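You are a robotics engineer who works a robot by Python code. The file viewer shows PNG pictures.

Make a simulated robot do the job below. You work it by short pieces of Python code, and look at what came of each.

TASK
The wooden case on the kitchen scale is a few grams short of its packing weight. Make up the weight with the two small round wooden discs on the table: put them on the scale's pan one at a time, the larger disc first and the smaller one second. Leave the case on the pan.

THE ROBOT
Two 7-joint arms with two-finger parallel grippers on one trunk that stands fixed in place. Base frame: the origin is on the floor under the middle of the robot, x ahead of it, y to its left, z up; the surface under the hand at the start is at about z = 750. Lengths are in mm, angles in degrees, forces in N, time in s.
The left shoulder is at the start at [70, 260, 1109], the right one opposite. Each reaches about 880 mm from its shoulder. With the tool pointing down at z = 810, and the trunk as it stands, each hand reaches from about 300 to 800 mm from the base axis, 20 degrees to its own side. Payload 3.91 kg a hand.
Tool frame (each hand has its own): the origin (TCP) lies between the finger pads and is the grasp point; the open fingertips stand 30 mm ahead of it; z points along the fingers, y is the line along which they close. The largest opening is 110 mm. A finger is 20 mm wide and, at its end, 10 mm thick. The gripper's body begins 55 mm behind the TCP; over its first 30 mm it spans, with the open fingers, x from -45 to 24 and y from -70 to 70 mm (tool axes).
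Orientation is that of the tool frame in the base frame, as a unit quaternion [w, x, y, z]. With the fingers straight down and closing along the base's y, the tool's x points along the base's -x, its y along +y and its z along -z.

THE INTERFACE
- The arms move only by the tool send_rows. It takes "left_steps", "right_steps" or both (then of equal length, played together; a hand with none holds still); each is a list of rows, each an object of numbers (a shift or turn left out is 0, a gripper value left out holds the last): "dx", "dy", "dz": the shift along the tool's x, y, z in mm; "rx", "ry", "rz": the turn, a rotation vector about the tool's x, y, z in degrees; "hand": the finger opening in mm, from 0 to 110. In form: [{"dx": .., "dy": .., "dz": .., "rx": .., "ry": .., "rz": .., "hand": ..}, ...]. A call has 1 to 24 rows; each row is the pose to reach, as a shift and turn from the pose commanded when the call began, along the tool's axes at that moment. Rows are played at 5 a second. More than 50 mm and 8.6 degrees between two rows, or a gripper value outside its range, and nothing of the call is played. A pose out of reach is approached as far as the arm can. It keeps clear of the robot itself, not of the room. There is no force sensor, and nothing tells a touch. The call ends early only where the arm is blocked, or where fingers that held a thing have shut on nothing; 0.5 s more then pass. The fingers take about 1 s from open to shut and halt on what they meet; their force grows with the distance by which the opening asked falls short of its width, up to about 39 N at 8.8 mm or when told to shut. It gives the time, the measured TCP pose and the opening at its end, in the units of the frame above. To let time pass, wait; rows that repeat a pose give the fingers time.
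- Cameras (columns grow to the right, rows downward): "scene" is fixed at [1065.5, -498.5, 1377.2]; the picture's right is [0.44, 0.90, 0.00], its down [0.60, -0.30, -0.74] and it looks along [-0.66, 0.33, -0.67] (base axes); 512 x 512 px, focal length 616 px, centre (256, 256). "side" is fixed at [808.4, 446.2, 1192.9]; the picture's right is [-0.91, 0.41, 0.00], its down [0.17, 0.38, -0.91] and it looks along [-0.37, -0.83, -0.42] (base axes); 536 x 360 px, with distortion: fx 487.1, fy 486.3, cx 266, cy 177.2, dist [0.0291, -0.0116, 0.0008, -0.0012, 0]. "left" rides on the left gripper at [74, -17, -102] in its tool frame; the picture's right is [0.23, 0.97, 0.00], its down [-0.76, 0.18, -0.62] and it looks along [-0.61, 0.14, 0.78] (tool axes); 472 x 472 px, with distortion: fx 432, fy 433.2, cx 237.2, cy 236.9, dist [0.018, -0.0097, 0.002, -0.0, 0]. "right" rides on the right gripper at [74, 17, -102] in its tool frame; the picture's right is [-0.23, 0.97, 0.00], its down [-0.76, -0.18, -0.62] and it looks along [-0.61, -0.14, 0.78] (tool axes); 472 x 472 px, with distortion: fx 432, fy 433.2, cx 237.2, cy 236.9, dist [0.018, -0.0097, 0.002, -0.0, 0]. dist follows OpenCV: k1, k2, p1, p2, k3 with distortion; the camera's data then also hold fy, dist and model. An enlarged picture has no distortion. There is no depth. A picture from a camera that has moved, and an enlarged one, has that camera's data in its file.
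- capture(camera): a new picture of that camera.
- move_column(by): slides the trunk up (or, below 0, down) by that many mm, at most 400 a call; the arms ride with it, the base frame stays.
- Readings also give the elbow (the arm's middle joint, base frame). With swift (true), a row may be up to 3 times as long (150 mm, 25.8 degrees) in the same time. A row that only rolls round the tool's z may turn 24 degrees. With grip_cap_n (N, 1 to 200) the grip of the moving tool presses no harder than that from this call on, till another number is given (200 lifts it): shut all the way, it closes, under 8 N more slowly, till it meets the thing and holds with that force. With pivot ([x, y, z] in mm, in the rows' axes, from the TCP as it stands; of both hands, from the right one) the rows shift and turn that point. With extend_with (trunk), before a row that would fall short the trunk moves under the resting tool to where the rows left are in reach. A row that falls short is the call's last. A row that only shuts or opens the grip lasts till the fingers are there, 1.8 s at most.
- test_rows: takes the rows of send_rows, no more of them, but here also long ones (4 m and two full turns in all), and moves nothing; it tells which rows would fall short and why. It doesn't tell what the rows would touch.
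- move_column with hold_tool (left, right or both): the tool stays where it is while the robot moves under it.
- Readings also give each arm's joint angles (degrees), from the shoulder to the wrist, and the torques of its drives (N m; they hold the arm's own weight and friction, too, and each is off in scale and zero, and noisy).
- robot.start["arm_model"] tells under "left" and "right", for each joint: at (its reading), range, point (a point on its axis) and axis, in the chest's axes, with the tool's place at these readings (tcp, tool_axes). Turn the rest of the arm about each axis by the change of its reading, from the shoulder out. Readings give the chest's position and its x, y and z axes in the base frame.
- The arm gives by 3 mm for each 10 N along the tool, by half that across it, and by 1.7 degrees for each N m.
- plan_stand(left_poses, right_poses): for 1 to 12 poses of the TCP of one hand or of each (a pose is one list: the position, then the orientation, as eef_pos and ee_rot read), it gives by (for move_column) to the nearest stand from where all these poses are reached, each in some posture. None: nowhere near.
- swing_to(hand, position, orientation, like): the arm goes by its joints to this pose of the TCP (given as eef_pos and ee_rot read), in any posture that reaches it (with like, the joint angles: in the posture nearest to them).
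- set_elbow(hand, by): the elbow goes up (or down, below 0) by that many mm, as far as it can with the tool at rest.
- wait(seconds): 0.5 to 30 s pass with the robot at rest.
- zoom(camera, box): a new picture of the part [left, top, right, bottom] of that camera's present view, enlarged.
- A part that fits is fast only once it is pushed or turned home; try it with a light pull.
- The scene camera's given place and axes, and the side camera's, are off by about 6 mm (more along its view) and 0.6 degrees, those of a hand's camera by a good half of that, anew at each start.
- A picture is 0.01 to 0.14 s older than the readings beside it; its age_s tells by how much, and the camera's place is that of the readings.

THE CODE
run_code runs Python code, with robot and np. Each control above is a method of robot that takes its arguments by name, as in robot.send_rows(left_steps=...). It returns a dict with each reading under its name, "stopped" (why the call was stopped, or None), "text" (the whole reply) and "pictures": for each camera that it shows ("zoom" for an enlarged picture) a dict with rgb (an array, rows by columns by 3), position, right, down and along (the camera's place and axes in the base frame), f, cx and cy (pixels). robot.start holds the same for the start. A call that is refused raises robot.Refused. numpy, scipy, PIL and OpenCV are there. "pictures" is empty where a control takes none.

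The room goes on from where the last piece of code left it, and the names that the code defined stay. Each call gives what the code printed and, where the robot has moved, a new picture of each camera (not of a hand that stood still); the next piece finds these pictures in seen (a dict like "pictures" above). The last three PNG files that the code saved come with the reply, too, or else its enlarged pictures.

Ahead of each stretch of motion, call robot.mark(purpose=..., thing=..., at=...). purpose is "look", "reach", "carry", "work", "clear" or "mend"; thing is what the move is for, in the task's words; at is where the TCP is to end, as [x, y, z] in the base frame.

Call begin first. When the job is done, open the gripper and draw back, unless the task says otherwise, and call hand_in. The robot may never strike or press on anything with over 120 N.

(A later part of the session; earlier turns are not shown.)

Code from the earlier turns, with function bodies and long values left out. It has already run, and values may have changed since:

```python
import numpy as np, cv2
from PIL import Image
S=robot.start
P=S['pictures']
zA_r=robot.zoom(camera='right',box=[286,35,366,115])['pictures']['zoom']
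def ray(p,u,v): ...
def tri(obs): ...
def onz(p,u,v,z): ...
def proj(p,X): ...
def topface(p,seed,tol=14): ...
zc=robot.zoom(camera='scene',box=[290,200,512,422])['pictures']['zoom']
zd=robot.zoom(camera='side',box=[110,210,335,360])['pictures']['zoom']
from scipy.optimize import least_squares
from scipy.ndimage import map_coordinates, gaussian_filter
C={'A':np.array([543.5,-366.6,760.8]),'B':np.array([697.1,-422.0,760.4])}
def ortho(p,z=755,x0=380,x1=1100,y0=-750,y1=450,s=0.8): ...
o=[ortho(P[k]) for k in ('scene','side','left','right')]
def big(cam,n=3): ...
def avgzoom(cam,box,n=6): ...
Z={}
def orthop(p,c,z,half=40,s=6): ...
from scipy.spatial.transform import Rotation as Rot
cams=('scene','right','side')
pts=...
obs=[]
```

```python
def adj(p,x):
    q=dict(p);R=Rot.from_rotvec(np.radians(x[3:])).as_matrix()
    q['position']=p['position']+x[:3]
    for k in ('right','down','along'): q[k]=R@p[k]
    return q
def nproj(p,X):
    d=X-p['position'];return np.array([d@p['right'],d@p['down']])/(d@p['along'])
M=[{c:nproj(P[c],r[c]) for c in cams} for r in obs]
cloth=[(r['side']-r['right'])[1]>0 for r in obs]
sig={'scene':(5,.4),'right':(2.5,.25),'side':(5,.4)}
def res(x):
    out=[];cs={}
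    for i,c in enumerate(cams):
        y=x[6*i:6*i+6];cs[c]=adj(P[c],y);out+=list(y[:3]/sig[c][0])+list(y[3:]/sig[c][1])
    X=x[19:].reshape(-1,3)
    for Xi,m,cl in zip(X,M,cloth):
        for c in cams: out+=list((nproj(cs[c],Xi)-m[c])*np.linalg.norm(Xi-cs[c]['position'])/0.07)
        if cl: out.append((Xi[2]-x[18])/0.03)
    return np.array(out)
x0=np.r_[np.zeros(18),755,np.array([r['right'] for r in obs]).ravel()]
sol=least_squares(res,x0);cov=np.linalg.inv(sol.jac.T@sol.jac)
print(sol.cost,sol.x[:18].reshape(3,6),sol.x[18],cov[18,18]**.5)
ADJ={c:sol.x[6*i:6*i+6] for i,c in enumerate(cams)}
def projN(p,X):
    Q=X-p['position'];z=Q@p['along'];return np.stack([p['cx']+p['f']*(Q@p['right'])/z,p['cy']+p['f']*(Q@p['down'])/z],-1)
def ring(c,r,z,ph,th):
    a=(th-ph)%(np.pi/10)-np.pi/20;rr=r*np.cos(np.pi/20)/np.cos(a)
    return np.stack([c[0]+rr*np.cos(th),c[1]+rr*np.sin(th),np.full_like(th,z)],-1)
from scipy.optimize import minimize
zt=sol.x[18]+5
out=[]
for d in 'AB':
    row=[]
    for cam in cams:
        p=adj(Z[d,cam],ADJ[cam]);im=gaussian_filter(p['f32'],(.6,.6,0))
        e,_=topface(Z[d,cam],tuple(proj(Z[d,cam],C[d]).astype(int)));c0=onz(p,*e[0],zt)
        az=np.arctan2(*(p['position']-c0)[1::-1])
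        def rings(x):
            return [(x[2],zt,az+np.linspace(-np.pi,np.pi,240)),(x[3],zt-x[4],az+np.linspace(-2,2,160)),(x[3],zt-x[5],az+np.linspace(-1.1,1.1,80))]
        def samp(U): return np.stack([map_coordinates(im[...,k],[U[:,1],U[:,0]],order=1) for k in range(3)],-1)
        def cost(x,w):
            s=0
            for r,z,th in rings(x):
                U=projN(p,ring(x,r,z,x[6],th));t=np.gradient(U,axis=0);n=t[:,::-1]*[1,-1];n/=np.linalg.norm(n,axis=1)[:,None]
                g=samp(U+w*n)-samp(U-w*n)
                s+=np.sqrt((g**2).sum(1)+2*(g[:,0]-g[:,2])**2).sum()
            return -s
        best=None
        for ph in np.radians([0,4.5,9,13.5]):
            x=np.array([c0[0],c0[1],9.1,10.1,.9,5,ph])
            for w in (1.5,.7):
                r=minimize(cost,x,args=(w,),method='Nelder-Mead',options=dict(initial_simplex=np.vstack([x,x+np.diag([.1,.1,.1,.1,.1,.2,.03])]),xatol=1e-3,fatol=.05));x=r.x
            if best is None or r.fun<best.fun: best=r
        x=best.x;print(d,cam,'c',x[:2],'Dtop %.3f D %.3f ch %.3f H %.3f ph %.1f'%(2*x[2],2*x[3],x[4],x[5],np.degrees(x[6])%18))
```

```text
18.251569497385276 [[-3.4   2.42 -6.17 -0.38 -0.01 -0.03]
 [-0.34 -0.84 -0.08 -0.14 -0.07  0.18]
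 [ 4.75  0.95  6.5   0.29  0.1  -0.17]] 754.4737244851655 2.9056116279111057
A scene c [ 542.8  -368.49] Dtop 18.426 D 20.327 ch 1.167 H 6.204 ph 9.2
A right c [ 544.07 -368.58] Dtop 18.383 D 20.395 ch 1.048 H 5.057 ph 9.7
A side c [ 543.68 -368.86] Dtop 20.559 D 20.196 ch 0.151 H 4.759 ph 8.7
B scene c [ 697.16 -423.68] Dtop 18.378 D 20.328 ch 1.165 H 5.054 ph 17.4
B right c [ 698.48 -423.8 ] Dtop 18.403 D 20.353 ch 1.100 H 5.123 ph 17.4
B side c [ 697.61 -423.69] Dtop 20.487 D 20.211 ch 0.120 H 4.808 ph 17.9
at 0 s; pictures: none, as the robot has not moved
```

```python
A_=lambda p,c: adj(p,ADJ[c])
sc,sd=A_(zc,'scene'),A_(zd,'side')
for n,a,b in [('T',(84,159),(373,98)),('disp1',(109,136),(408,115)),('disp2',(190,108),(451,166)),('disp3',(208,131),(414,176)),('disp4',(126,160),(373,123)),('hole1',(216,320),(146,129)),('hole2',(403,244),(205,258))]:
    print(n,tri([(sc,*a),(sd,*b)]))
Ps,Pr,Pd=[A_(P[c],c) for c in cams]
print('carton top corner',tri([(Ps,39,279),(Pr,160,318),(Pd,170,87)]),'bottom',onz(Pr,157,130,755))
zz=tri([(Ps,39,279),(Pr,160,318),(Pd,170,87)])[0][2]
for u,v in [(67,320),(88,372),(103,425),(122,500)]: print('rim',onz(Ps,u,v,zz))
for u,v in [(36,165),(215,397),(245,408),(460,312),(466,290),(255,86),(225,82),(50,143)]: print('pan',onz(sc,u,v,778))
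print(S['arm_model'])
```

```text
T (array([ 544.69, -135.8 ,  776.78]), [0.1, 0.1])
disp1 (array([ 532.05, -110.35,  775.39]), [0.3, 0.3])
disp2 (array([532.69, -51.08, 775.8 ]), [0.6, 0.6])
disp3 (array([555.87, -52.96, 775.02]), [0.1, 0.1])
disp4 (array([ 555.34, -112.39,  775.01]), [0.2, 0.2])
hole1 (array([ 692.36, -144.5 ,  788.9 ]), [0.1, 0.1])
hole2 (array([693.44, -19.6 , 788.63]), [0.2, 0.2])
carton top corner (array([ 589.35, -498.99,  955.38]), [0.6, 1.4, 1.4]) bottom [ 559.67 -520.84  755.  ]
rim [ 653.12 -487.41  955.38]
rim [ 718.42 -485.44  955.38]
rim [ 773.17 -488.16  955.38]
rim [ 837.62 -492.78  955.38]
pan [ 537.2  -165.04  778.  ]
pan [ 727.61 -167.88  778.  ]
pan [ 740.1  -158.21  778.  ]
pan [739.65 -16.66 778.  ]
pan [728.98  -2.86 778.  ]
pan [536.24  -3.83 778.  ]
pan [524.42 -18.66 778.  ]
pan [ 524.1  -147.77  778.  ]
{'left': {'at': [134.88, -7.26, -131.99, 87.22, -42.72, 46.51, -172.44], 'range': [[-66.0, 170.0], [-23.0, 147.0], [-147.0, 147.0], [2.0, 144.0], [-84.0, 84.0], [-115.0, 115.0], [-172.0, 172.0]], 'point': [[69.8, 187.9, 0.1], [69.8, 260.3, 0.1], [149.6, 245.9, 79.5], [348.3, 189.6, 248.2], [471.4, 14.5, 153.4], [527.1, 7.1, 100.0], [527.1, 7.1, 45.0]], 'axis': [[0.0, -1.0, 0.0001], [-0.7058, 0.0001, 0.7085], [-0.7028, 0.1263, -0.7001], [0.5845, 0.6636, -0.4669], [-0.6823, 0.0905, -0.7255], [0.1314, 0.9913, 0.0001], [0.0001, -0.0001, 1.0]], 'slides': [False, False, False, False, False, False, False], 'tcp': [527.1, 7.1, -90.0], 'tool_axes': [[-1.0, -0.0002, 0.0001], [-0.0002, 1.0, 0.0001], [-0.0001, 0.0001, -1.0]]}, 'right': {'at': [138.72, -6.03, 130.93, 105.79, 44.4, 38.15, 172.46], 'range': [[-66.0, 170.0], [-23.0, 147.0], [-147.0, 147.0], [2.0, 144.0], [-84.0, 84.0], [-115.0, 115.0], [-172.0, 172.0]], 'point': [[69.8, -187.6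, 0.1], [69.8, -260.0, 0.1], [144.3, -248.1, 85.0], [334.9, -243.5, 271.4], [439.3, -421.2, 160.2], [486.8, -427.5, 99.3], [486.8, -427.5, 44.3]], 'axis': [[0.0, -1.0, 0.0001], [0.7517, -0.0001, -0.6595], [0.6559, 0.1051, 0.7475], [0.5225, 0.6515, -0.5501], [0.7794, -0.1033, 0.6179], [0.1314, 0.9913, 0.0], [0.0002, 0.0, -1.0]], 'slides': [False, False, False, False, False, False, False], 'tcp': [486.8, -427.5, -90.7], 'tool_axes': [[-1.0, 0.0002, -0.0002], [0.0002, 1.0, 0.0], [0.0002, 0.0, -1.0]]}}
at 0 s; pictures: none, as the robot has not moved
```

```python
def q2R(q): return Rot.from_quat([q[1],q[2],q[3],q[0]])
R0=q2R([0,0,1,0])
cmd={'right':[np.array(S['right_eef_pos'],float),R0],'left':[np.array(S['left_eef_pos'],float),R0]}
def Ryaw(a): return Rot.from_euler('z',a,degrees=True)*R0
def mkrows(h,L):
    p0,r0=cmd[h];rows=[]
    for p,r,g in L:
        d=r0.inv().apply(np.array(p,float)-p0);rv=(r0.inv()*r).as_rotvec(degrees=True)
        row=dict(zip(('dx','dy','dz','rx','ry','rz'),[round(float(v),3) for v in (*d,*rv)]))
        if g is not None: row['hand']=float(g)
        rows.append(row)
    return rows
for PA,PB,yw in [((625,-75),(625,-125),0),((640,-115),(595,-115),0),((640,-110),(600,-120),20)]:
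    L=[((543.5,-368,806),R0,40),((543.5,-368,786),R0,40),((543.5,-368,840),R0,20),((*PA,840),Ryaw(yw),20),((*PA,806),Ryaw(yw),20),((*PA,840),Ryaw(yw),40),((697.5,-423,810),R0,40),((697.5,-423,786),R0,40),((690,-400,830),R0,20),((*PB,840),Ryaw(yw),20),((*PB,806),Ryaw(yw),20),((PB[0]-20,PB[1]-60,920),Ryaw(yw),40)]
    print(robot.test_rows(right_steps=mkrows('right',L))['text'])
zg=robot.zoom(camera='side',box=[170,0,305,90])['pictures']['zoom']
zg2=robot.zoom(camera='scene',box=[0,0,200,200])['pictures']['zoom']
zg3=robot.zoom(camera='side',box=[240,0,510,180])['pictures']['zoom']
```

```text
right hand would fall short: row 1, 2, 3, 4, 5, 6, 7, 8, 9, 10, 11, 12 (row 1: joint 3, 7 at its end (1 is at the shoulder); short by 104.0 mm and 1.0 degrees; another posture of the arm reaches the last pose; with extend_with the robot looks for a place from which the rows are in reach)
right hand would fall short: row 1, 2, 3, 4, 5, 6, 7, 8, 9, 10, 11, 12 (row 1: joint 3, 7 at its end (1 is at the shoulder); short by 104.0 mm and 1.0 degrees; another posture of the arm reaches the last pose; with extend_with the robot looks for a place from which the rows are in reach)
right hand would fall short: row 1, 2, 3, 4, 5, 6, 7, 8, 9, 10, 11, 12 (row 1: joint 3, 7 at its end (1 is at the shoulder); short by 104.0 mm and 1.0 degrees; another posture of the arm reaches the last pose; with extend_with the robot looks for a place from which the rows are in reach)
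at 0 s; pictures: scene, side, 124_zoom.png, 125_zoom.png, 126_zoom.png
```

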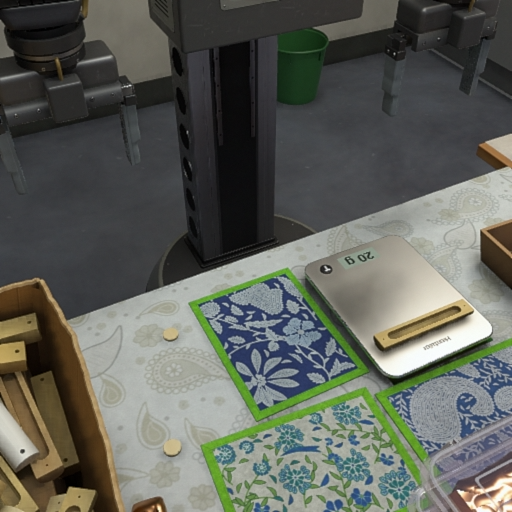

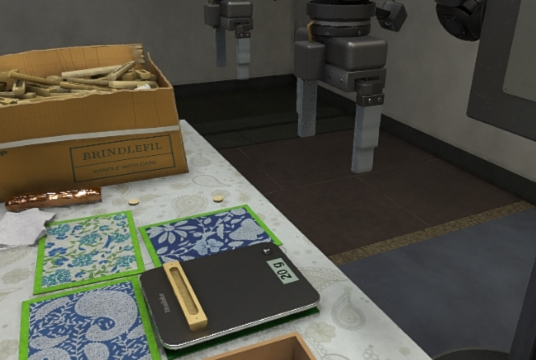

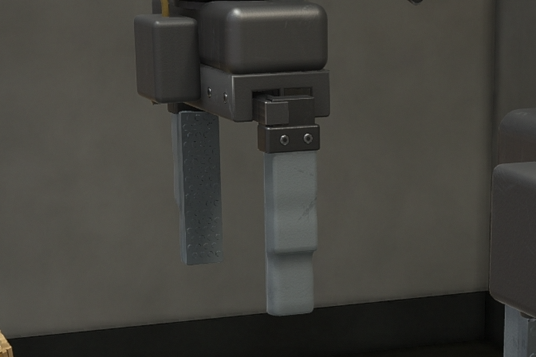

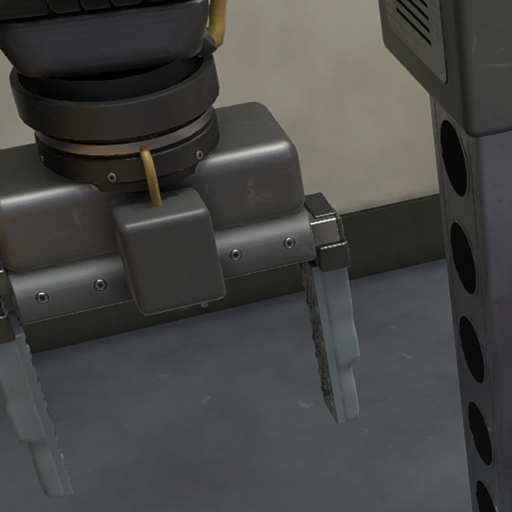

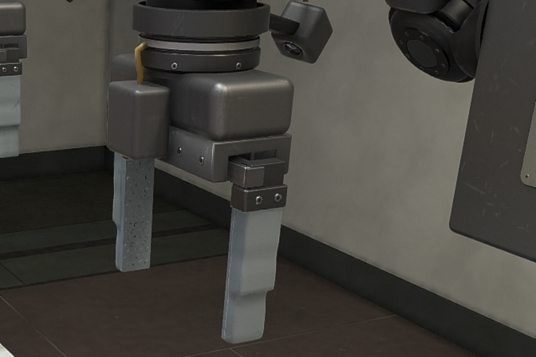

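```python
AM=S['arm_model'];CH=np.array(S['chest position'],float)
def fk(h,q,dz=0):
    m=AM[h];R=np.eye(3);t=np.zeros(3);pts=[]
    for a,p,q0,qi in zip(m['axis'],m['point'],m['at'],q):
        a=np.array(a);p=np.array(p);pts.append(R@p+t)
        Ri=cv2.Rodrigues(a/np.linalg.norm(a)*np.radians(qi-q0))[0]
        t=t+R@(p-Ri@p);R=R@Ri
    o=CH+[0,0,dz]
    return R@np.array(m['tcp'])+t+o,R@np.array(m['tool_axes']).T,np.array(pts)+o
def ik(h,p,r,q0,dz=0,w=0.02,mg=2):
    lo,hi=np.array(AM[h]['range']).T;Rm=r.as_matrix()
    def f(q):
        a,b,_=fk(h,q,dz);return np.r_[a-p,300*cv2.Rodrigues(b@Rm.T)[0].ravel(),w*(q-q0)]
    s=least_squares(f,np.clip(q0,lo+mg+.1,hi-mg-.1),bounds=(lo+mg,hi-mg),max_nfev=80)
    return s.x,np.linalg.norm(s.fun[:6])
qs=np.array(AM['right']['at'])
np.set_printoptions(precision=1,suppress=True,linewidth=160)
for nm,p in [('A',(543.5,-368,786)),('B',(697.5,-423,786)),('pan',(620,-115,806))]:
    for yw in (0,-20,-45,-70,-90):
        q,e=ik('right',np.array(p),Ryaw(yw),qs);print(nm,yw,q,round(e,1),fk('right',q)[2][3])
rng=np.random.default_rng(0);lo,hi=np.array(AM['right']['range']).T
for i in range(14):
    q,e=ik('right',np.array((543.5,-368,786)),R0,rng.uniform(lo,hi),w=0.002)
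    if e<1: print(q,fk('right',q)[2][3])
print(robot.plan_stand(right_poses=[[543.5,-368,786,0,0,1,0],[697.5,-423,786,0,0,1,0],[620,-115,806,0,0,1,0]])['text'])
```

```text
A 0 [113.4  -2.7 145.  101.8  36.1  11.  170. ] 48.3 [ 427.  -260.9 1236.6]
A -20 [116.8   4.6 145.  111.2  37.1   2.  170. ] 117.3 [ 416.1 -308.9 1256.2]
A -45 [117.5  15.3 145.  125.3  43.7 -17.  170. ] 192.9 [ 400.4 -377.9 1253.7]
A -70 [100.5  11.4 138.7 142.   82.  -44.7 170. ] 234.9 [ 434.2 -356.  1153.4]
A -90 [100.6  23.1 145.  142.   82.  -48.6 170. ] 261.6 [ 409.2 -425.8 1147.4]
B 0 [107.    5.  145.   72.5  34.5  24.1 170. ] 109.8 [ 435.6 -311.8 1195.1]
B -20 [112.2   8.5 145.   84.7  34.1  15.2 170. ] 182.6 [ 422.8 -334.3 1226.8]
B -45 [118.   16.7 145.  100.9  38.   -0.4 170. ] 270.8 [ 396.6 -386.7 1255.1]
B -70 [107.6  20.3 145.  125.7  68.8 -41.9 170. ] 339.7 [ 409.3 -408.7 1191.2]
B -90 [105.9  21.5 145.  138.   82.  -52.9 170. ] 365.4 [ 408.5 -416.2 1179.7]
pan 0 [114.2 -21.  145.  106.8  52.7  -3.3 170. ] 194.0 [ 407.5 -142.  1234.1]
pan -20 [113.2 -17.3 145.  122.5  61.1 -21.2 170. ] 250.3 [ 416.1 -165.1 1230.4]
pan -45 [104.6 -14.8 145.  139.9  82.  -45.5 170. ] 293.3 [ 434.  -181.5 1178.7]
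pan -70 [104.5  -3.9 145.  142.   82.  -44.3 170. ] 335.7 [ 442.3 -253.  1179.6]
pan -90 [104.5   6.  145.  142.   82.  -41.9 170. ] 382.9 [ 438.2 -318.1 1178.6]
[  96.5   43.1 -114.5   90.8  -69.9    4.5  137.4] [ 364.1 -499.2 1130.4]
[ 104.1  -13.1  129.3   93.5   53.3   11.6 -169.4] [ 436.7 -198.6 1181.5]
[ 87.7  44.8 -98.1  88.6 -80.2  -1.4 133.8] [ 358.9 -505.9 1093.6]
by: -100.0
at 0 s; pictures: scene, side
```

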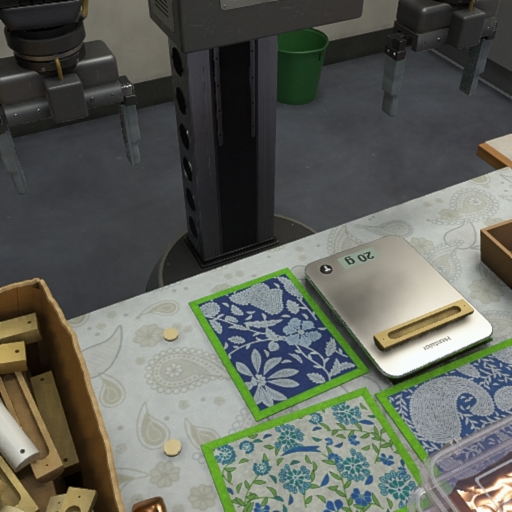

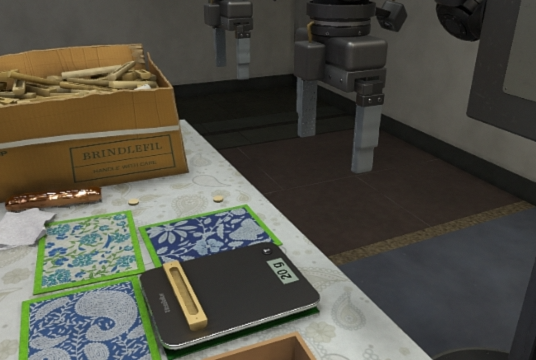

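```python
for nm,p in [('A',(543.5,-368,786)),('B',(697.5,-423,786)),('pan',(620,-115,806))]:
    for yw in (20,35,50,70,90):
        q,e=ik('right',np.array(p),Ryaw(yw),qs);print(nm,yw,q,round(e,1),fk('right',q)[2][3])
for ya,yb,yp in [(30,45,70),(45,45,70),(60,60,75),(60,90,90),(90,90,90)]:
    PA,PB=(640,-110),(595,-120)
    L=[((543.5,-368,806),Ryaw(ya),40),((543.5,-368,786),Ryaw(ya),40),((543.5,-368,840),Ryaw(ya),20),((*PA,840),Ryaw(yp),20),((*PA,806),Ryaw(yp),20),((*PA,840),Ryaw(yp),40),((697.5,-423,810),Ryaw(yb),40),((697.5,-423,786),Ryaw(yb),40),((690,-400,830),Ryaw(yb),20),((*PB,840),Ryaw(yp),20),((*PB,806),Ryaw(yp),20),((PB[0]-20,PB[1]-60,920),Ryaw(yp),40)]
    print(ya,yb,yp,robot.test_rows(right_steps=mkrows('right',L))['text'])
```

```text
A 20 [109.7  -7.9 141.9  95.2  39.8  15.6 164.8] 0.0 [ 432.8 -228.1 1214. ]
A 35 [108.9  -8.8 139.9  94.9  42.1  15.  150.8] 0.0 [ 433.6 -222.7 1209.1]
A 50 [108.   -9.7 137.8  94.7  44.4  14.4 136.8] 0.0 [ 434.4 -217.4 1204. ]
A 70 [106.8 -10.9 135.1  94.3  47.3  13.6 118. ] 0.0 [ 435.3 -211.  1197.1]
A 90 [105.6 -11.9 132.5  94.   50.   12.7  99.2] 0.0 [ 436.  -205.1 1190.2]
B 20 [101.2   5.3 145.   57.3  39.2  33.8 170. ] 44.9 [ 442.2 -313.4 1157.6]
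B 35 [ 95.4   9.1 145.   40.3  48.3  42.5 170. ] 14.7 [ 440.8 -338.1 1119.1]
B 50 [ 90.   13.2 145.   24.7  57.9  47.7 167.1] 7.7 [ 433.6 -364.7 1084.5]
B 70 [ 90.   13.2 145.   24.7  57.9  47.7 147.1] 7.7 [ 433.6 -364.7 1084.5]
B 90 [ 90.   13.2 145.   24.7  57.9  47.7 127.2] 7.7 [ 433.5 -364.8 1084.4]
pan 20 [110.9 -21.  145.   89.7  50.5  11.3 170. ] 133.0 [ 414.3 -142.  1214.1]
pan 35 [107.6 -21.  145.   77.   51.1  21.  170. ] 89.7 [ 419.7 -142.  1194. ]
pan 50 [104.1 -21.  145.   64.2  53.3  30.3 170. ] 53.5 [ 424.2 -142.  1172.4]
pan 70 [100.8 -21.  145.   52.2  57.2  38.7 164. ] 38.3 [ 427.3 -142.  1151.8]
pan 90 [100.7 -21.  145.   52.2  57.2  38.7 144. ] 38.3 [ 427.3 -142.  1151.8]
30 45 70 right hand would fall short: row 4, 5, 6, 7, 8, 10, 11, 12 (row 4: the arm would meet the robot's body; short by 115.0 mm and 16.0 degrees; another posture of the arm reaches the last pose; with extend_with the robot looks for a place from which the rows are in reach)
45 45 70 right hand would fall short: row 4, 5, 6, 7, 8, 10, 11, 12 (row 4: the arm would meet the robot's body; short by 108.0 mm and 9.0 degrees; another posture of the arm reaches the last pose; with extend_with the robot looks for a place from which the rows are in reach)
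60 60 75 right hand would fall short: row 4, 5, 6, 7, 8, 10, 11, 12 (row 4: the arm would meet the robot's body; short by 113.0 mm and 6.0 degrees; another posture of the arm reaches the last pose; with extend_with the robot looks for a place from which the rows are in reach)
60 90 90 right hand would fall short: row 4, 5, 6, 7, 8, 10, 11, 12 (row 4: the arm would meet the robot's body; short by 110.0 mm and 12.0 degrees; another posture of the arm reaches the last pose; with extend_with the robot looks for a place from which the rows are in reach)
90 90 90 right hand would fall short: row 4, 5, 6, 7, 8, 10, 11, 12 (row 4: the arm would meet the robot's body; short by 108.0 mm and 0.0 degrees; another posture of the arm reaches the last pose; with extend_with the robot looks for a place from which the rows are in reach)
at 0 s; pictures: scene, side
```

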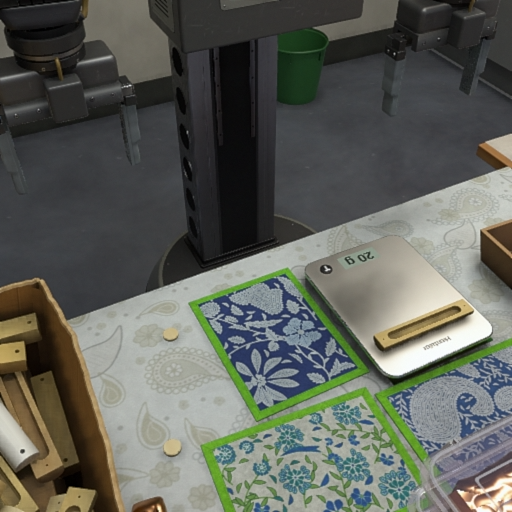

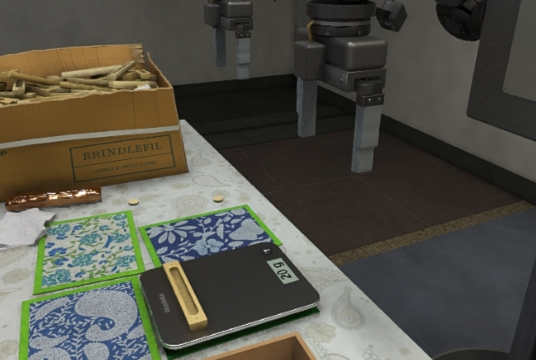

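```python
def Ryt(yw,t): return Rot.from_euler('z',yw,degrees=True)*Rot.from_euler('y',-t,degrees=True)*R0   # t>0: fingers point forward
print(Ryt(0,20).apply([0,0,1]))
for dz in (100,50,0,-50,-100,-200,-300):
    s=''
    for nm,p,yw,t in [('pan',(640,-130,806),90,0),('pan2',(605,-130,806),90,0),('pan15',(620,-138,806),90,15),('pan25',(620,-143,806),90,25),('B0',(697.5,-423,786),50,0),('B15',(691,-427,786),30,15),('B25',(686,-429,786),30,25)]:
        q,e=ik('right',np.array(p),Ryt(yw,t),qs,dz,w=.005,mg=1);s+=' %s %.0f (%.0f,%.0f)|'%(nm,e,q[1],q[2])
    print(dz,s)
# other families at the pan and joint-linear path from the start
for dz in (0,-100,100):
  seenq=[]
  for i in range(25):
    q,e=ik('right',np.array((520,-330,1000+dz)),R0,rng.uniform(lo,hi),dz,w=0.002)
    if e<1 and all(np.abs(q-k).max()>45 for k in seenq):
        seenq.append(q);pp=np.array([fk('right',qs+(q-qs)*s,dz)[0] for s in np.linspace(0,1,21)]);print(dz,q,pp.min(0),pp.max(0))
  break
```

```text
[ 0.3  0.  -0.9]
100  pan 5 (-22,146)| pan2 28 (-22,146)| pan15 0 (-19,144)| pan25 0 (-14,140)| B0 22 (13,146)| B15 6 (12,146)| B25 0 (12,140)|
50  pan 12 (-22,146)| pan2 35 (-22,146)| pan15 0 (-20,144)| pan25 0 (-16,141)| B0 13 (13,146)| B15 0 (11,145)| B25 0 (11,140)|
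0  pan 16 (-22,146)| pan2 39 (-22,146)| pan15 0 (-21,145)| pan25 0 (-16,142)| B0 7 (13,146)| B15 0 (10,143)| B25 0 (10,141)|
-50  pan 17 (-22,146)| pan2 40 (-22,146)| pan15 0 (-21,145)| pan25 0 (-17,142)| B0 4 (13,146)| B15 0 (9,141)| B25 0 (9,138)|
-100  pan 14 (-22,146)| pan2 38 (-22,146)| pan15 0 (-21,145)| pan25 0 (-17,142)| B0 4 (13,146)| B15 0 (9,142)| B25 0 (8,137)|
-200  pan 0 (-22,146)| pan2 23 (-22,146)| pan15 0 (-19,143)| pan25 0 (-14,144)| B0 14 (12,146)| B15 0 (10,144)| B25 0 (9,137)|
-300  pan 17 (-18,146)| pan2 1 (-20,146)| pan15 13 (-15,146)| pan25 22 (-13,146)| B0 36 (11,146)| B15 18 (11,146)| B25 0 (13,145)|
0 [ 130.6  -20.2  126.4  103.4   61.6   32.2 -169. ] [ 486.2 -428.5 1000. ] [ 520.  -330.  1018.8]
0 [ 134.4   34.7 -134.9  102.8  -66.3   30.8  150.3] [-148.5 -714.5 1000. ] [ 540.5   56.7 1572.7]
0 [-54.6 140.6  62.5 100.7 -81.5  25.5 146.6] [-189.6 -712.5  846.3] [ 540.8 -330.  1556.8]
at 0 s; pictures: none, as the robot has not moved
```

```python
def tcp_for(pt,r,ahead=27): return np.array(pt,float)-ahead*r.apply([0,0,1])
def trial(ya,yp,t,PA,left=None,dz=0):
    ra,rp=Ryt(ya,t),Ryt(yp,t);o=np.array([0,0,-dz])
    L=[(tcp_for((543.5,-368,780),ra)+o,ra,40),(tcp_for((543.5,-368,759),ra)+o,ra,40),(tcp_for((560,-340,810),ra)+o,ra,20),(tcp_for((*PA,810),rp)+o,rp,20),(tcp_for((*PA,779),rp)+o,rp,20)]
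    kw=dict(right_steps=mkrows('right',L))
    if left is not None: kw['left_steps']=mkrows('left',[(left[0],Ryaw(left[1]),None)]*len(L))
    print(ya,yp,t,PA,left,dz,robot.test_rows(**kw)['text'][:260])
for left in (None,((480,200,1060),0),((480,200,1060),40)):
    for t in (0,15,25,35):
        trial(40,90,t,(630,-125),left)
```

```text
40 90 0 (630, -125) None 0 right hand would fall short: row 4, 5 (row 4: the arm would meet the robot's body; short by 88.0 mm and 20.0 degrees; another posture of the arm reaches the last pose; with extend_with the robot looks for a place from which the rows are in reach)
40 90 15 (630, -125) None 0 every row is in reach
40 90 25 (630, -125) None 0 every row is in reach
40 90 35 (630, -125) None 0 every row is in reach
40 90 0 (630, -125) ((480, 200, 1060), 0) 0 left hand would fall short: row 1, 2, 3, 4, 5 (row 1: joint 3, 7 at its end (1 is at the shoulder); short by 69.0 mm and 0.0 degrees; another posture of the arm reaches the last pose; with extend_with the robot looks for a place from which the rows are in reac
40 90 15 (630, -125) ((480, 200, 1060), 0) 0 left hand would fall short: row 1, 2, 3, 4, 5 (row 1: joint 3, 7 at its end (1 is at the shoulder); short by 69.0 mm and 0.0 degrees; another posture of the arm reaches the last pose; with extend_with the robot looks for a place from which the rows are in reac
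40 90 25 (630, -125) ((480, 200, 1060), 0) 0 left hand would fall short: row 1, 2, 3, 4, 5 (row 1: joint 3, 7 at its end (1 is at the shoulder); short by 70.0 mm and 0.0 degrees; another posture of the arm reaches the last pose; with extend_with the robot looks for a place from which the rows are in reac
40 90 35 (630, -125) ((480, 200, 1060), 0) 0 left hand would fall short: row 1, 2, 3, 4, 5 (row 1: joint 3, 7 at its end (1 is at the shoulder); short by 69.0 mm and 0.0 degrees; another posture of the arm reaches the last pose; with extend_with the robot looks for a place from which the rows are in reac
40 90 0 (630, -125) ((480, 200, 1060), 40) 0 right hand would fall short: row 4, 5 (row 4: the arm would meet the robot's body; short by 88.0 mm and 20.0 degrees; another posture of the arm reaches the last pose; with extend_with the robot looks for a place from which the rows are in reach)
40 90 15 (630, -125) ((480, 200, 1060), 40) 0 every row is in reach
40 90 25 (630, -125) ((480, 200, 1060), 40) 0 every row is in reach
40 90 35 (630, -125) ((480, 200, 1060), 40) 0 every row is in reach
at 0 s; pictures: scene, side
```

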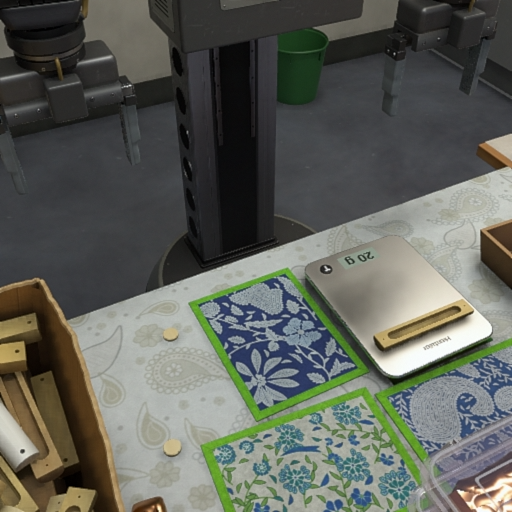

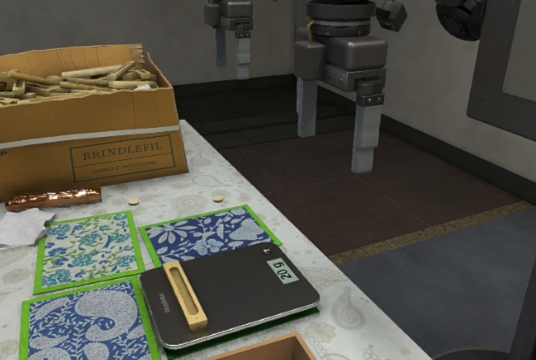

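```python
for t in (8,10,12,15):
    for yp in (90,110):
        for PA in ((650,-120),(610,-125)):
            trial(45,yp,t,PA)
def trialB(yb,t,tp=15):
    ra,rp,rb=Ryt(45,tp),Ryt(90,tp),Ryt(yb,t);PA=(650,-120)
    L=[(tcp_for((543.5,-368,759),ra),ra,40),(tcp_for((*PA,810),rp),rp,20),(tcp_for((690,-390,790),rb),rb,20),(tcp_for((697.5,-423.7,758),rb),rb,20)]
    print('B',yb,t,robot.test_rows(right_steps=mkrows('right',L))['text'][:170],'axis y at rim',-423.7-200*np.tan(np.radians(t))*np.sin(np.radians(yb)))
for yb,t in [(10,15),(20,15),(30,15),(20,10),(30,10),(40,5),(50,0),(10,25),(150,-12),(165,-12),(180,-12),(130,-15)]: trialB(yb,t)
```

```text
45 90 8 (650, -120) None 0 every row is in reach
45 90 8 (610, -125) None 0 right hand would fall short: row 4, 5 (row 4: the arm would meet the robot's body; short by 58.0 mm and 12.0 degrees; another posture of the arm reaches the last pose; with extend_with the robot looks for a place from which the rows are in reach)
45 110 8 (650, -120) None 0 every row is in reach
45 110 8 (610, -125) None 0 right hand would fall short: row 4, 5 (row 4: the arm would meet the robot's body; short by 28.0 mm and 8.0 degrees; another posture of the arm reaches the last pose; with extend_with the robot looks for a place from which the rows are in reach)
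45 90 10 (650, -120) None 0 every row is in reach
45 90 10 (610, -125) None 0 right hand would fall short: row 4, 5 (row 4: the arm would meet the robot's body; short by 32.0 mm and 7.0 degrees; another posture of the arm reaches the last pose; with extend_with the robot looks for a place from which the rows are in reach)
45 110 10 (650, -120) None 0 every row is in reach
45 110 10 (610, -125) None 0 every row is in reach
45 90 12 (650, -120) None 0 every row is in reach
45 90 12 (610, -125) None 0 right hand would fall short: row 4 (row 4: the arm would meet the robot's body; short by 12.0 mm and 3.0 degrees; another posture of the arm reaches the last pose; with extend_with the robot looks for a place from which the rows are in reach)
45 110 12 (650, -120) None 0 every row is in reach
45 110 12 (610, -125) None 0 every row is in reach
45 90 15 (650, -120) None 0 every row is in reach
45 90 15 (610, -125) None 0 every row is in reach
45 110 15 (650, -120) None 0 every row is in reach
45 110 15 (610, -125) None 0 every row is in reach
B 10 15 right hand would fall short: row 3, 4 (row 3: joint 3, 7 at its end (1 is at the shoulder); short by 35.0 mm and 11.0 degrees; another posture of the arm reaches the last axis y at rim -433.00577779459803
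B 20 15 every row is in reach axis y at rim -442.02880423985795
B 30 15 every row is in reach axis y at rim -450.49491924311224
B 20 10 right hand would fall short: row 3, 4 (row 3: joint 3, 7 at its end (1 is at the shoulder); short by 10.0 mm and 3.0 degrees; another posture of the arm reaches the last  axis y at rim -435.7614758428183
B 30 10 every row is in reach axis y at rim -441.3326980708465
B 40 5 every row is in reach axis y at rim -434.9473257804997
B 50 0 right hand would fall short: row 4 (row 4: joint 3 at its end (1 is at the shoulder); short by 13.0 mm and 0.0 degrees; another posture of the arm reaches the last pose;  axis y at rim -423.7
B 10 25 right hand would fall short: row 3, 4 (row 3: joint 3, 7 at its end (1 is at the shoulder); short by 12.0 mm and 4.0 degrees; another posture of the arm reaches the last  axis y at rim -439.8946950141499
B 150 -12 every row is in reach axis y at rim -402.4443438329978
B 165 -12 every row is in reach axis y at rim -412.69726273565794
B 180 -12 every row is in reach axis y at rim -423.7
B 130 -15 every row is in reach axis y at rim -382.64780201998417
at 0 s; pictures: scene, side
```

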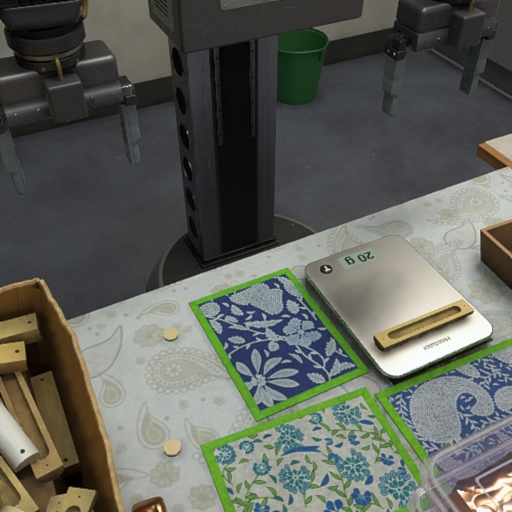

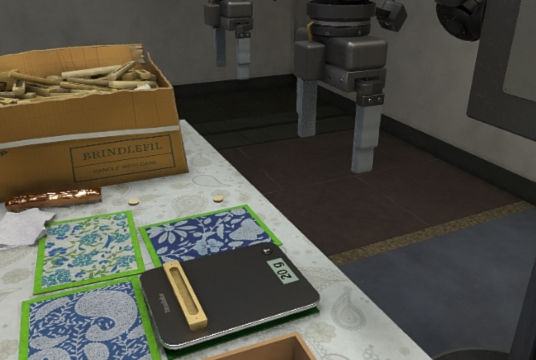

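```python
from scipy.special import comb
def bez(Pts,s):
    Pts=np.array(Pts,float);n=len(Pts)-1
    return sum(comb(n,i)*(1-s)**(n-i)*s**i*Pts[i] for i in range(n+1))
def ease(n,a=.25):
    t=np.linspace(0,1,2001);v=np.minimum(1,np.minimum(t,1-t)/a);v=np.sin(v*np.pi/2)**1.0;s=np.cumsum(v);s/=s[-1]
    return np.interp(np.arange(1,n+1)/n,t,s)
def tcpG(G,r,gx): return np.array(G,float)-r.apply([gx,0,30])
def check(L):
    p,r=cmd['right'];m=[0,0]
    for a,b,_ in L:
        m=[max(m[0],np.linalg.norm(a-p)),max(m[1],np.degrees((r.inv()*b).magnitude()))];p,r=a,b
    t=robot.test_rows(right_steps=mkrows('right',L))['text'];print(len(L),'rows, max step',np.array(m),t);return t.startswith('every') and m[0]<50 and m[1]<8.6
def go(L,**kw):
    global last
    last=robot.send_rows(right_steps=mkrows('right',L),**kw)
    if last['stopped'] is None: cmd['right']=[np.array(L[-1][0],float),L[-1][1]]
    print(last['text']);print('cmd',cmd['right'][0],'err',np.array(last['right_eef_pos'])-cmd['right'][0],(q2R(last['right_ee_rot'])*cmd['right'][1].inv()).as_rotvec(degrees=True))
for yp,PA in [(110,(642,-92)),(120,(642,-92)),(110,(604,-122)),(120,(604,-122))]: trial(45,yp,12,PA)
rA=Ryt(45,12);hov=tcpG((543.6,-368,772),rA,3);p0=cmd['right'][0]
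L=[]
for s in ease(12):
    k=min(1,s/.85);k=np.sin(k*np.pi/2)
    L.append((bez([p0,p0+[15,30,-60],hov+[0,0,70],hov],s),Ryt(45*k,12*k),110-70*min(1,s/.8)))
if check(L):
    robot.mark(purpose='reach',thing='the larger disc',at=[float(v) for v in tcpG((543.6,-368,757),rA,3)])
    go(L)
```

```text
45 110 12 (642, -92) None 0 every row is in reach
45 120 12 (642, -92) None 0 every row is in reach
45 110 12 (604, -122) None 0 every row is in reach
45 120 12 (604, -122) None 0 every row is in reach
12 rows, max step [25.1  8.1] every row is in reach
time: 2.9
left_eef_pos: [529.4, 7.7, 1019.0]
left_ee_rot: [0.0, 0.0, 1.0, 0.0]
left_finger_gap: 109.8
left_joint angles: [134.8, -7.3, -132.0, 87.2, -42.7, 46.4, -172.4]
left_joint torques: [18.45, 4.55, 4.46, -4.74, 0.03, 0.35, 0.15]
left_elbow: [348.1, 188.5, 1356.9]
right_eef_pos: [541.3, -368.8, 801.1]
right_ee_rot: [0.096, -0.38, 0.919, 0.041]
right_finger_gap: 39.7
right_joint angles: [107.7, -7.4, 131.6, 99.3, 57.5, 3.1, 136.7]
right_joint torques: [22.37, -0.11, -5.81, -0.42, 0.5, 0.19, 0.18]
right_elbow: [437.4, -236.3, 1207.7]
right joints allow a turn about the tool's z of: [40.0, -310.0]
trunk travel left (down, up): [-619.0, 321.0]
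chest position: [-0.0, 0.1, 1110.2]
chest axes: [[1.0, 0.0, -0.0003], [0.0, 1.0, 0.0], [0.0003, 0.0, 1.0]]
cmd [ 541.3 -370.3  802. ] err [ 0.   1.5 -0.9] [ 0.1  0.1 -0.1]
at 3 s; pictures: scene, right, side
```

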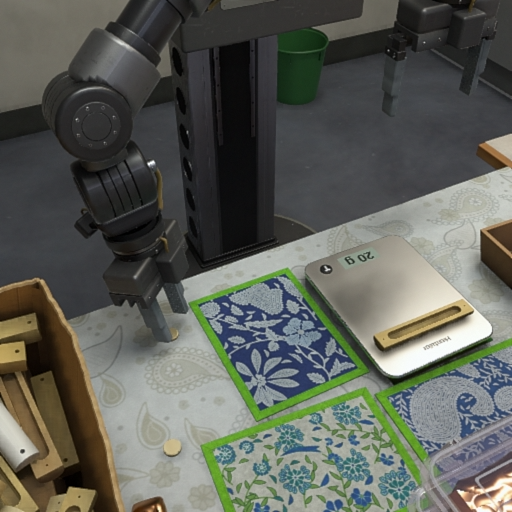

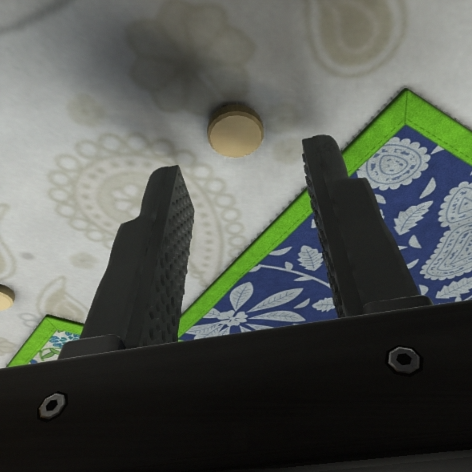

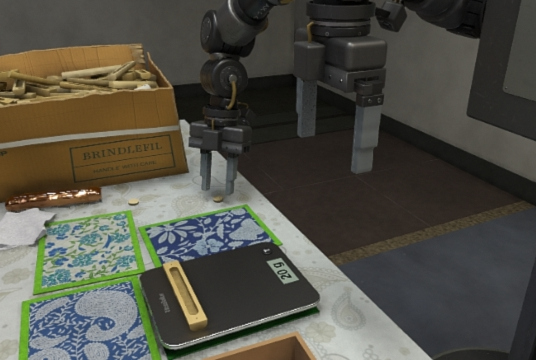

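```python
def zoomat(cam,X,k=6):
    p=P[cam] if cam!='right' else robot.capture(camera='right')['pictures']['right']
    u,v=proj(p,X);H,W=p['rgb'].shape[:2];w,h=W/k/2,H/k/2
    u=np.clip(u,w,W-w);v=np.clip(v,h,H-h)
    return robot.zoom(camera=cam,box=[u-w,v-h,u+w,v+h])['pictures']['zoom']
def fingers(st):
    p=np.array(st['right_eef_pos']);r=q2R(st['right_ee_rot']);g=st['right_finger_gap']/2
    return [p+r.apply([[x,s*y,30] for x,y in ((10,g),(-10,g),(-10,g+10),(10,g+10))]) for s in (1,-1)]
def show(p,name,X,polys=(),k=2.5,half=170,gam=.75):
    u,v=projN(p,np.array(X,float));H,W=p['rgb'].shape[:2]
    u0=int(np.clip(u-half,0,max(0,W-2*half)));v0=int(np.clip(v-half,0,max(0,H-2*half)))
    im=(255*(p['rgb'][v0:v0+2*half,u0:u0+2*half]/255)**gam).astype(np.uint8)
    im=cv2.resize(im,None,fx=k,fy=k,interpolation=cv2.INTER_CUBIC)
    q=dict(p);q['f']=p['f']*k;q['cx']=(p['cx']-u0+.5)*k-.5;q['cy']=(p['cy']-v0+.5)*k-.5;q['rgb']=im.copy()
    for pl in polys:
        for a in projN(q,np.array(pl)): cv2.circle(im,tuple(int(round(t)) for t in a),2,(255,0,0),-1)
    Image.fromarray(im).save(name);return q
XA=np.array([543.6,-368.6,760.5])
circ=lambda c,r=9.15:[np.array(c)+[r*np.cos(a),r*np.sin(a),0] for a in np.linspace(0,2*np.pi,12,endpoint=False)]
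H1=last;F=fingers(H1)
h1s=show(A_(zoomat('scene',XA+[0,0,12]),'scene'),'a.png',XA+[0,0,12],F+[circ(XA)])
h1d=show(A_(zoomat('side',XA+[0,0,12]),'side'),'b.png',XA+[0,0,12],F+[circ(XA)],3.3,130)
h1r=show(zoomat('right',XA+[0,0,9],2.2),'c.png',XA+[0,0,9],F+[circ(XA)],2,236,.6)
```

```text
at 3 s; pictures: a.png, b.png, c.png
```

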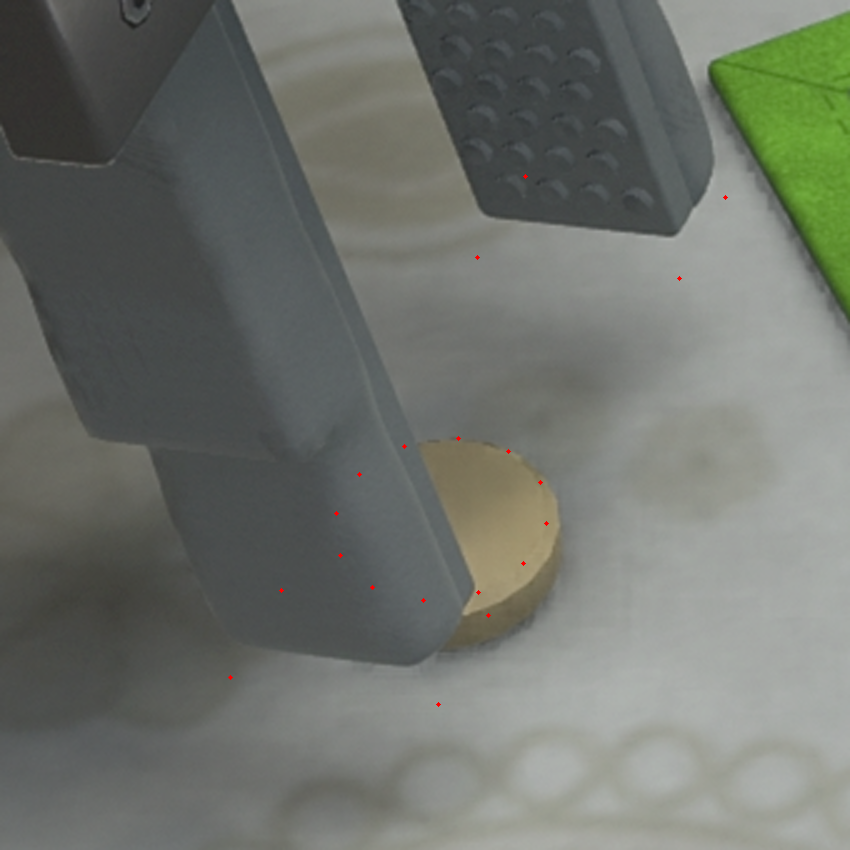

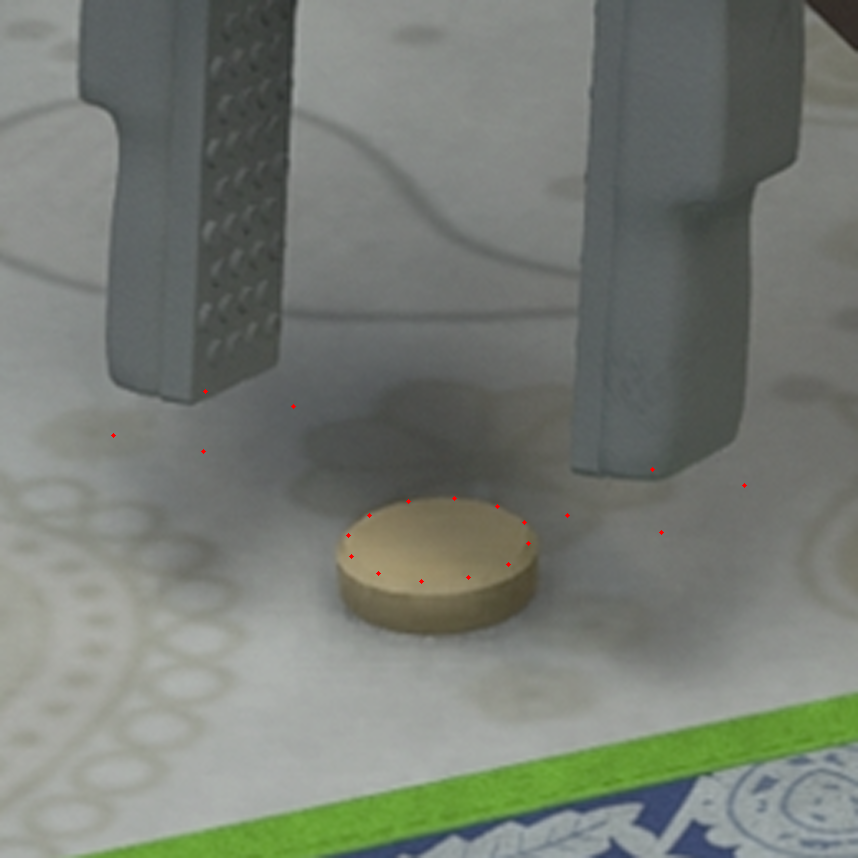

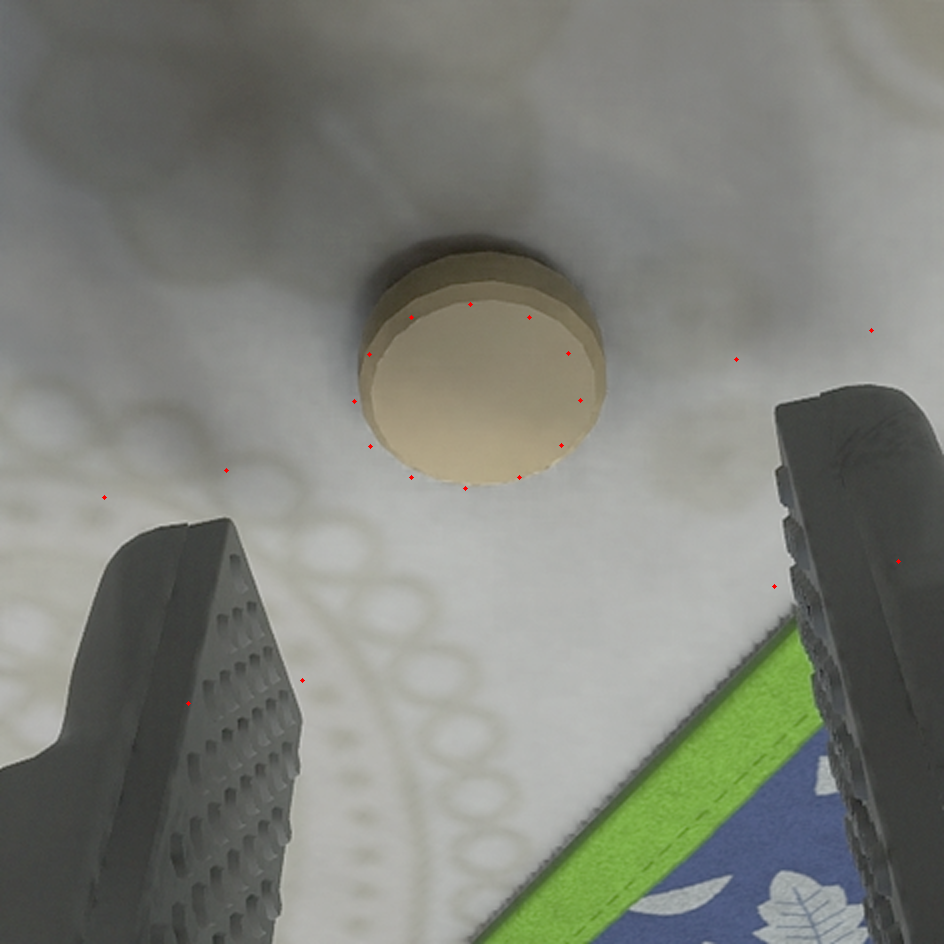

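```python
np.set_printoptions(precision=2)
pH=np.array(H1['right_eef_pos']);rH=q2R(H1['right_ee_rot'])
tl=lambda X: rH.inv().apply(X-pH)
for n,a,b in [('+y finger, -x corner',(676,236),(572,472)),('-y finger, -x corner',(476,584),(192,404))]:
    X,e=tri([(h1s,*a),(h1d,*b)]);print(n,X,e,tl(X))
# finger length from the start picture of the side camera
zz=A_(zg,'side')
def ony(p,u,v,y):
    o,d=ray(p,u,v);return o+d*(y-o[1])/d[1]
for n,u,v,y in [('tip',290,315,-363.5),('holder bottom',293,152,-358.5),('far tip a',187,265,-483.4),('far tip b',220,262,-483.4),('far top',200,112,-483.4),('box bottom',175,104,-412)]:
    print(n,ony(zz,u,v,y)-np.array(S['right_eef_pos']))
# hand camera: mount shift from the three pad corners
g=H1['right_finger_gap']/2
def f(x):
    c=adj(h1r,np.r_[rH.apply(x[:3]),x[3:6]]);gg=g+x[6];w=x[7]
    Q=pH+rH.apply([[w,-gg,30],[-w,-gg,30],[w,gg,30]])
    return np.r_[(projN(c,Q)-[[230,517],[303,718],[775,405]]).ravel()/1.5,x[:3]/4,x[3:6]/.3,x[6]/.7,(w-9.8)/.3]
s=least_squares(f,np.r_[np.zeros(7),10]);print(s.x,s.cost)
c=adj(h1r,np.r_[rH.apply(s.x[:3]),s.x[3:6]])
o,d=ray(c,483,392);print('disc by size',[o+d*(c['f']*D/247)/(d@c['along']) for D in (20,20.35)])
print('raw hand cam two-view',tri([(zA_r,234.5,241.1),(h1r,483,394)]))
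```

```text
+y finger, -x corner [ 538.06 -343.1   778.66] [0.0, 0.0] [-10.84  20.43  25.29]
-y finger, -x corner [ 567.23 -372.3   778.79] [0.1, 0.1] [-10.91 -20.85  25.07]
tip [  2.18  64.8  -27.13]
holder bottom [ 1.55 69.8  45.57]
far tip a [  9.57 -55.1  -27.25]
far tip b [ -8.08 -55.1  -27.23]
far top [ -0.12 -55.1   46.62]
box bottom [36.67 16.3  61.02]
[ 1.85 -0.99  3.82 -0.16 -0.15  0.2   1.02  9.61] 2.760758007392091
disc by size [array([ 542.55, -369.3 ,  756.14]), array([ 543.92, -368.33,  753.94])]
raw hand cam two-view (array([ 544.51, -366.74,  757.64]), [0.3, 0.3])
at 3 s; pictures: none, as the robot has not moved
```

```python
OFF=np.array([0.3,0.0,4.8])
gA=tcpG((543.2,-368.7,752.0),rA,3);tgt=gA-[0,1.2,-0.6];p0=cmd['right'][0]
L=[(p0+(tgt-p0)*s,rA,40-10*s) for s in (.35,.72,.93,1)]
robot.mark(purpose='reach',thing='the larger disc',at=[float(v) for v in gA])
go(L);print('want',gA)
F=[f_+OFF for f_ in fingers(last)];print(F[0]-OFF)
a=show(A_(zoomat('scene',XA),'scene'),'a.png',XA,F)
b=show(A_(zoomat('side',XA),'side'),'b.png',XA,F,3.3,130)
c=show(zoomat('right',XA,2.2),'c.png',XA,[],2,236,.6)
```

```text
time: 4.0
left_eef_pos: [529.3, 7.5, 1019.1]
left_ee_rot: [0.0, 0.0, 1.0, 0.0]
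left_finger_gap: 109.8
left_joint angles: [134.8, -7.3, -132.0, 87.2, -42.7, 46.4, -172.4]
left_joint torques: [18.44, 4.57, 4.42, -5.36, 0.06, 0.21, 0.15]
left_elbow: [348.1, 188.5, 1356.9]
right_eef_pos: [542.1, -372.8, 783.7]
right_ee_rot: [0.098, -0.38, 0.919, 0.039]
right_finger_gap: 29.9
right_joint angles: [105.5, -6.8, 132.2, 98.3, 56.6, 1.0, 136.5]
right_joint torques: [22.8, -0.55, -5.46, -0.52, 0.53, 0.09, 0.15]
right_elbow: [439.0, -237.7, 1189.1]
right joints allow a turn about the tool's z of: [40.0, -310.0]
trunk travel left (down, up): [-619.0, 321.0]
chest position: [-0.1, -0.1, 1110.2]
chest axes: [[1.0, 0.0, -0.0002], [0.0, 1.0, 0.0002], [0.0002, -0.0002, 1.0]]
cmd [ 540.86 -372.24  782.57] err [ 1.24 -0.56  1.13] [-0.04 -0.19 -0.09]
want [ 540.86 -371.04  781.97]
[[ 529.14 -364.74  752.23]
 [ 542.98 -350.92  756.42]
 [ 535.92 -343.84  756.4 ]
 [ 522.08 -357.65  752.2 ]]
at 4 s; pictures: scene, right, side, a.png, b.png, c.png
```

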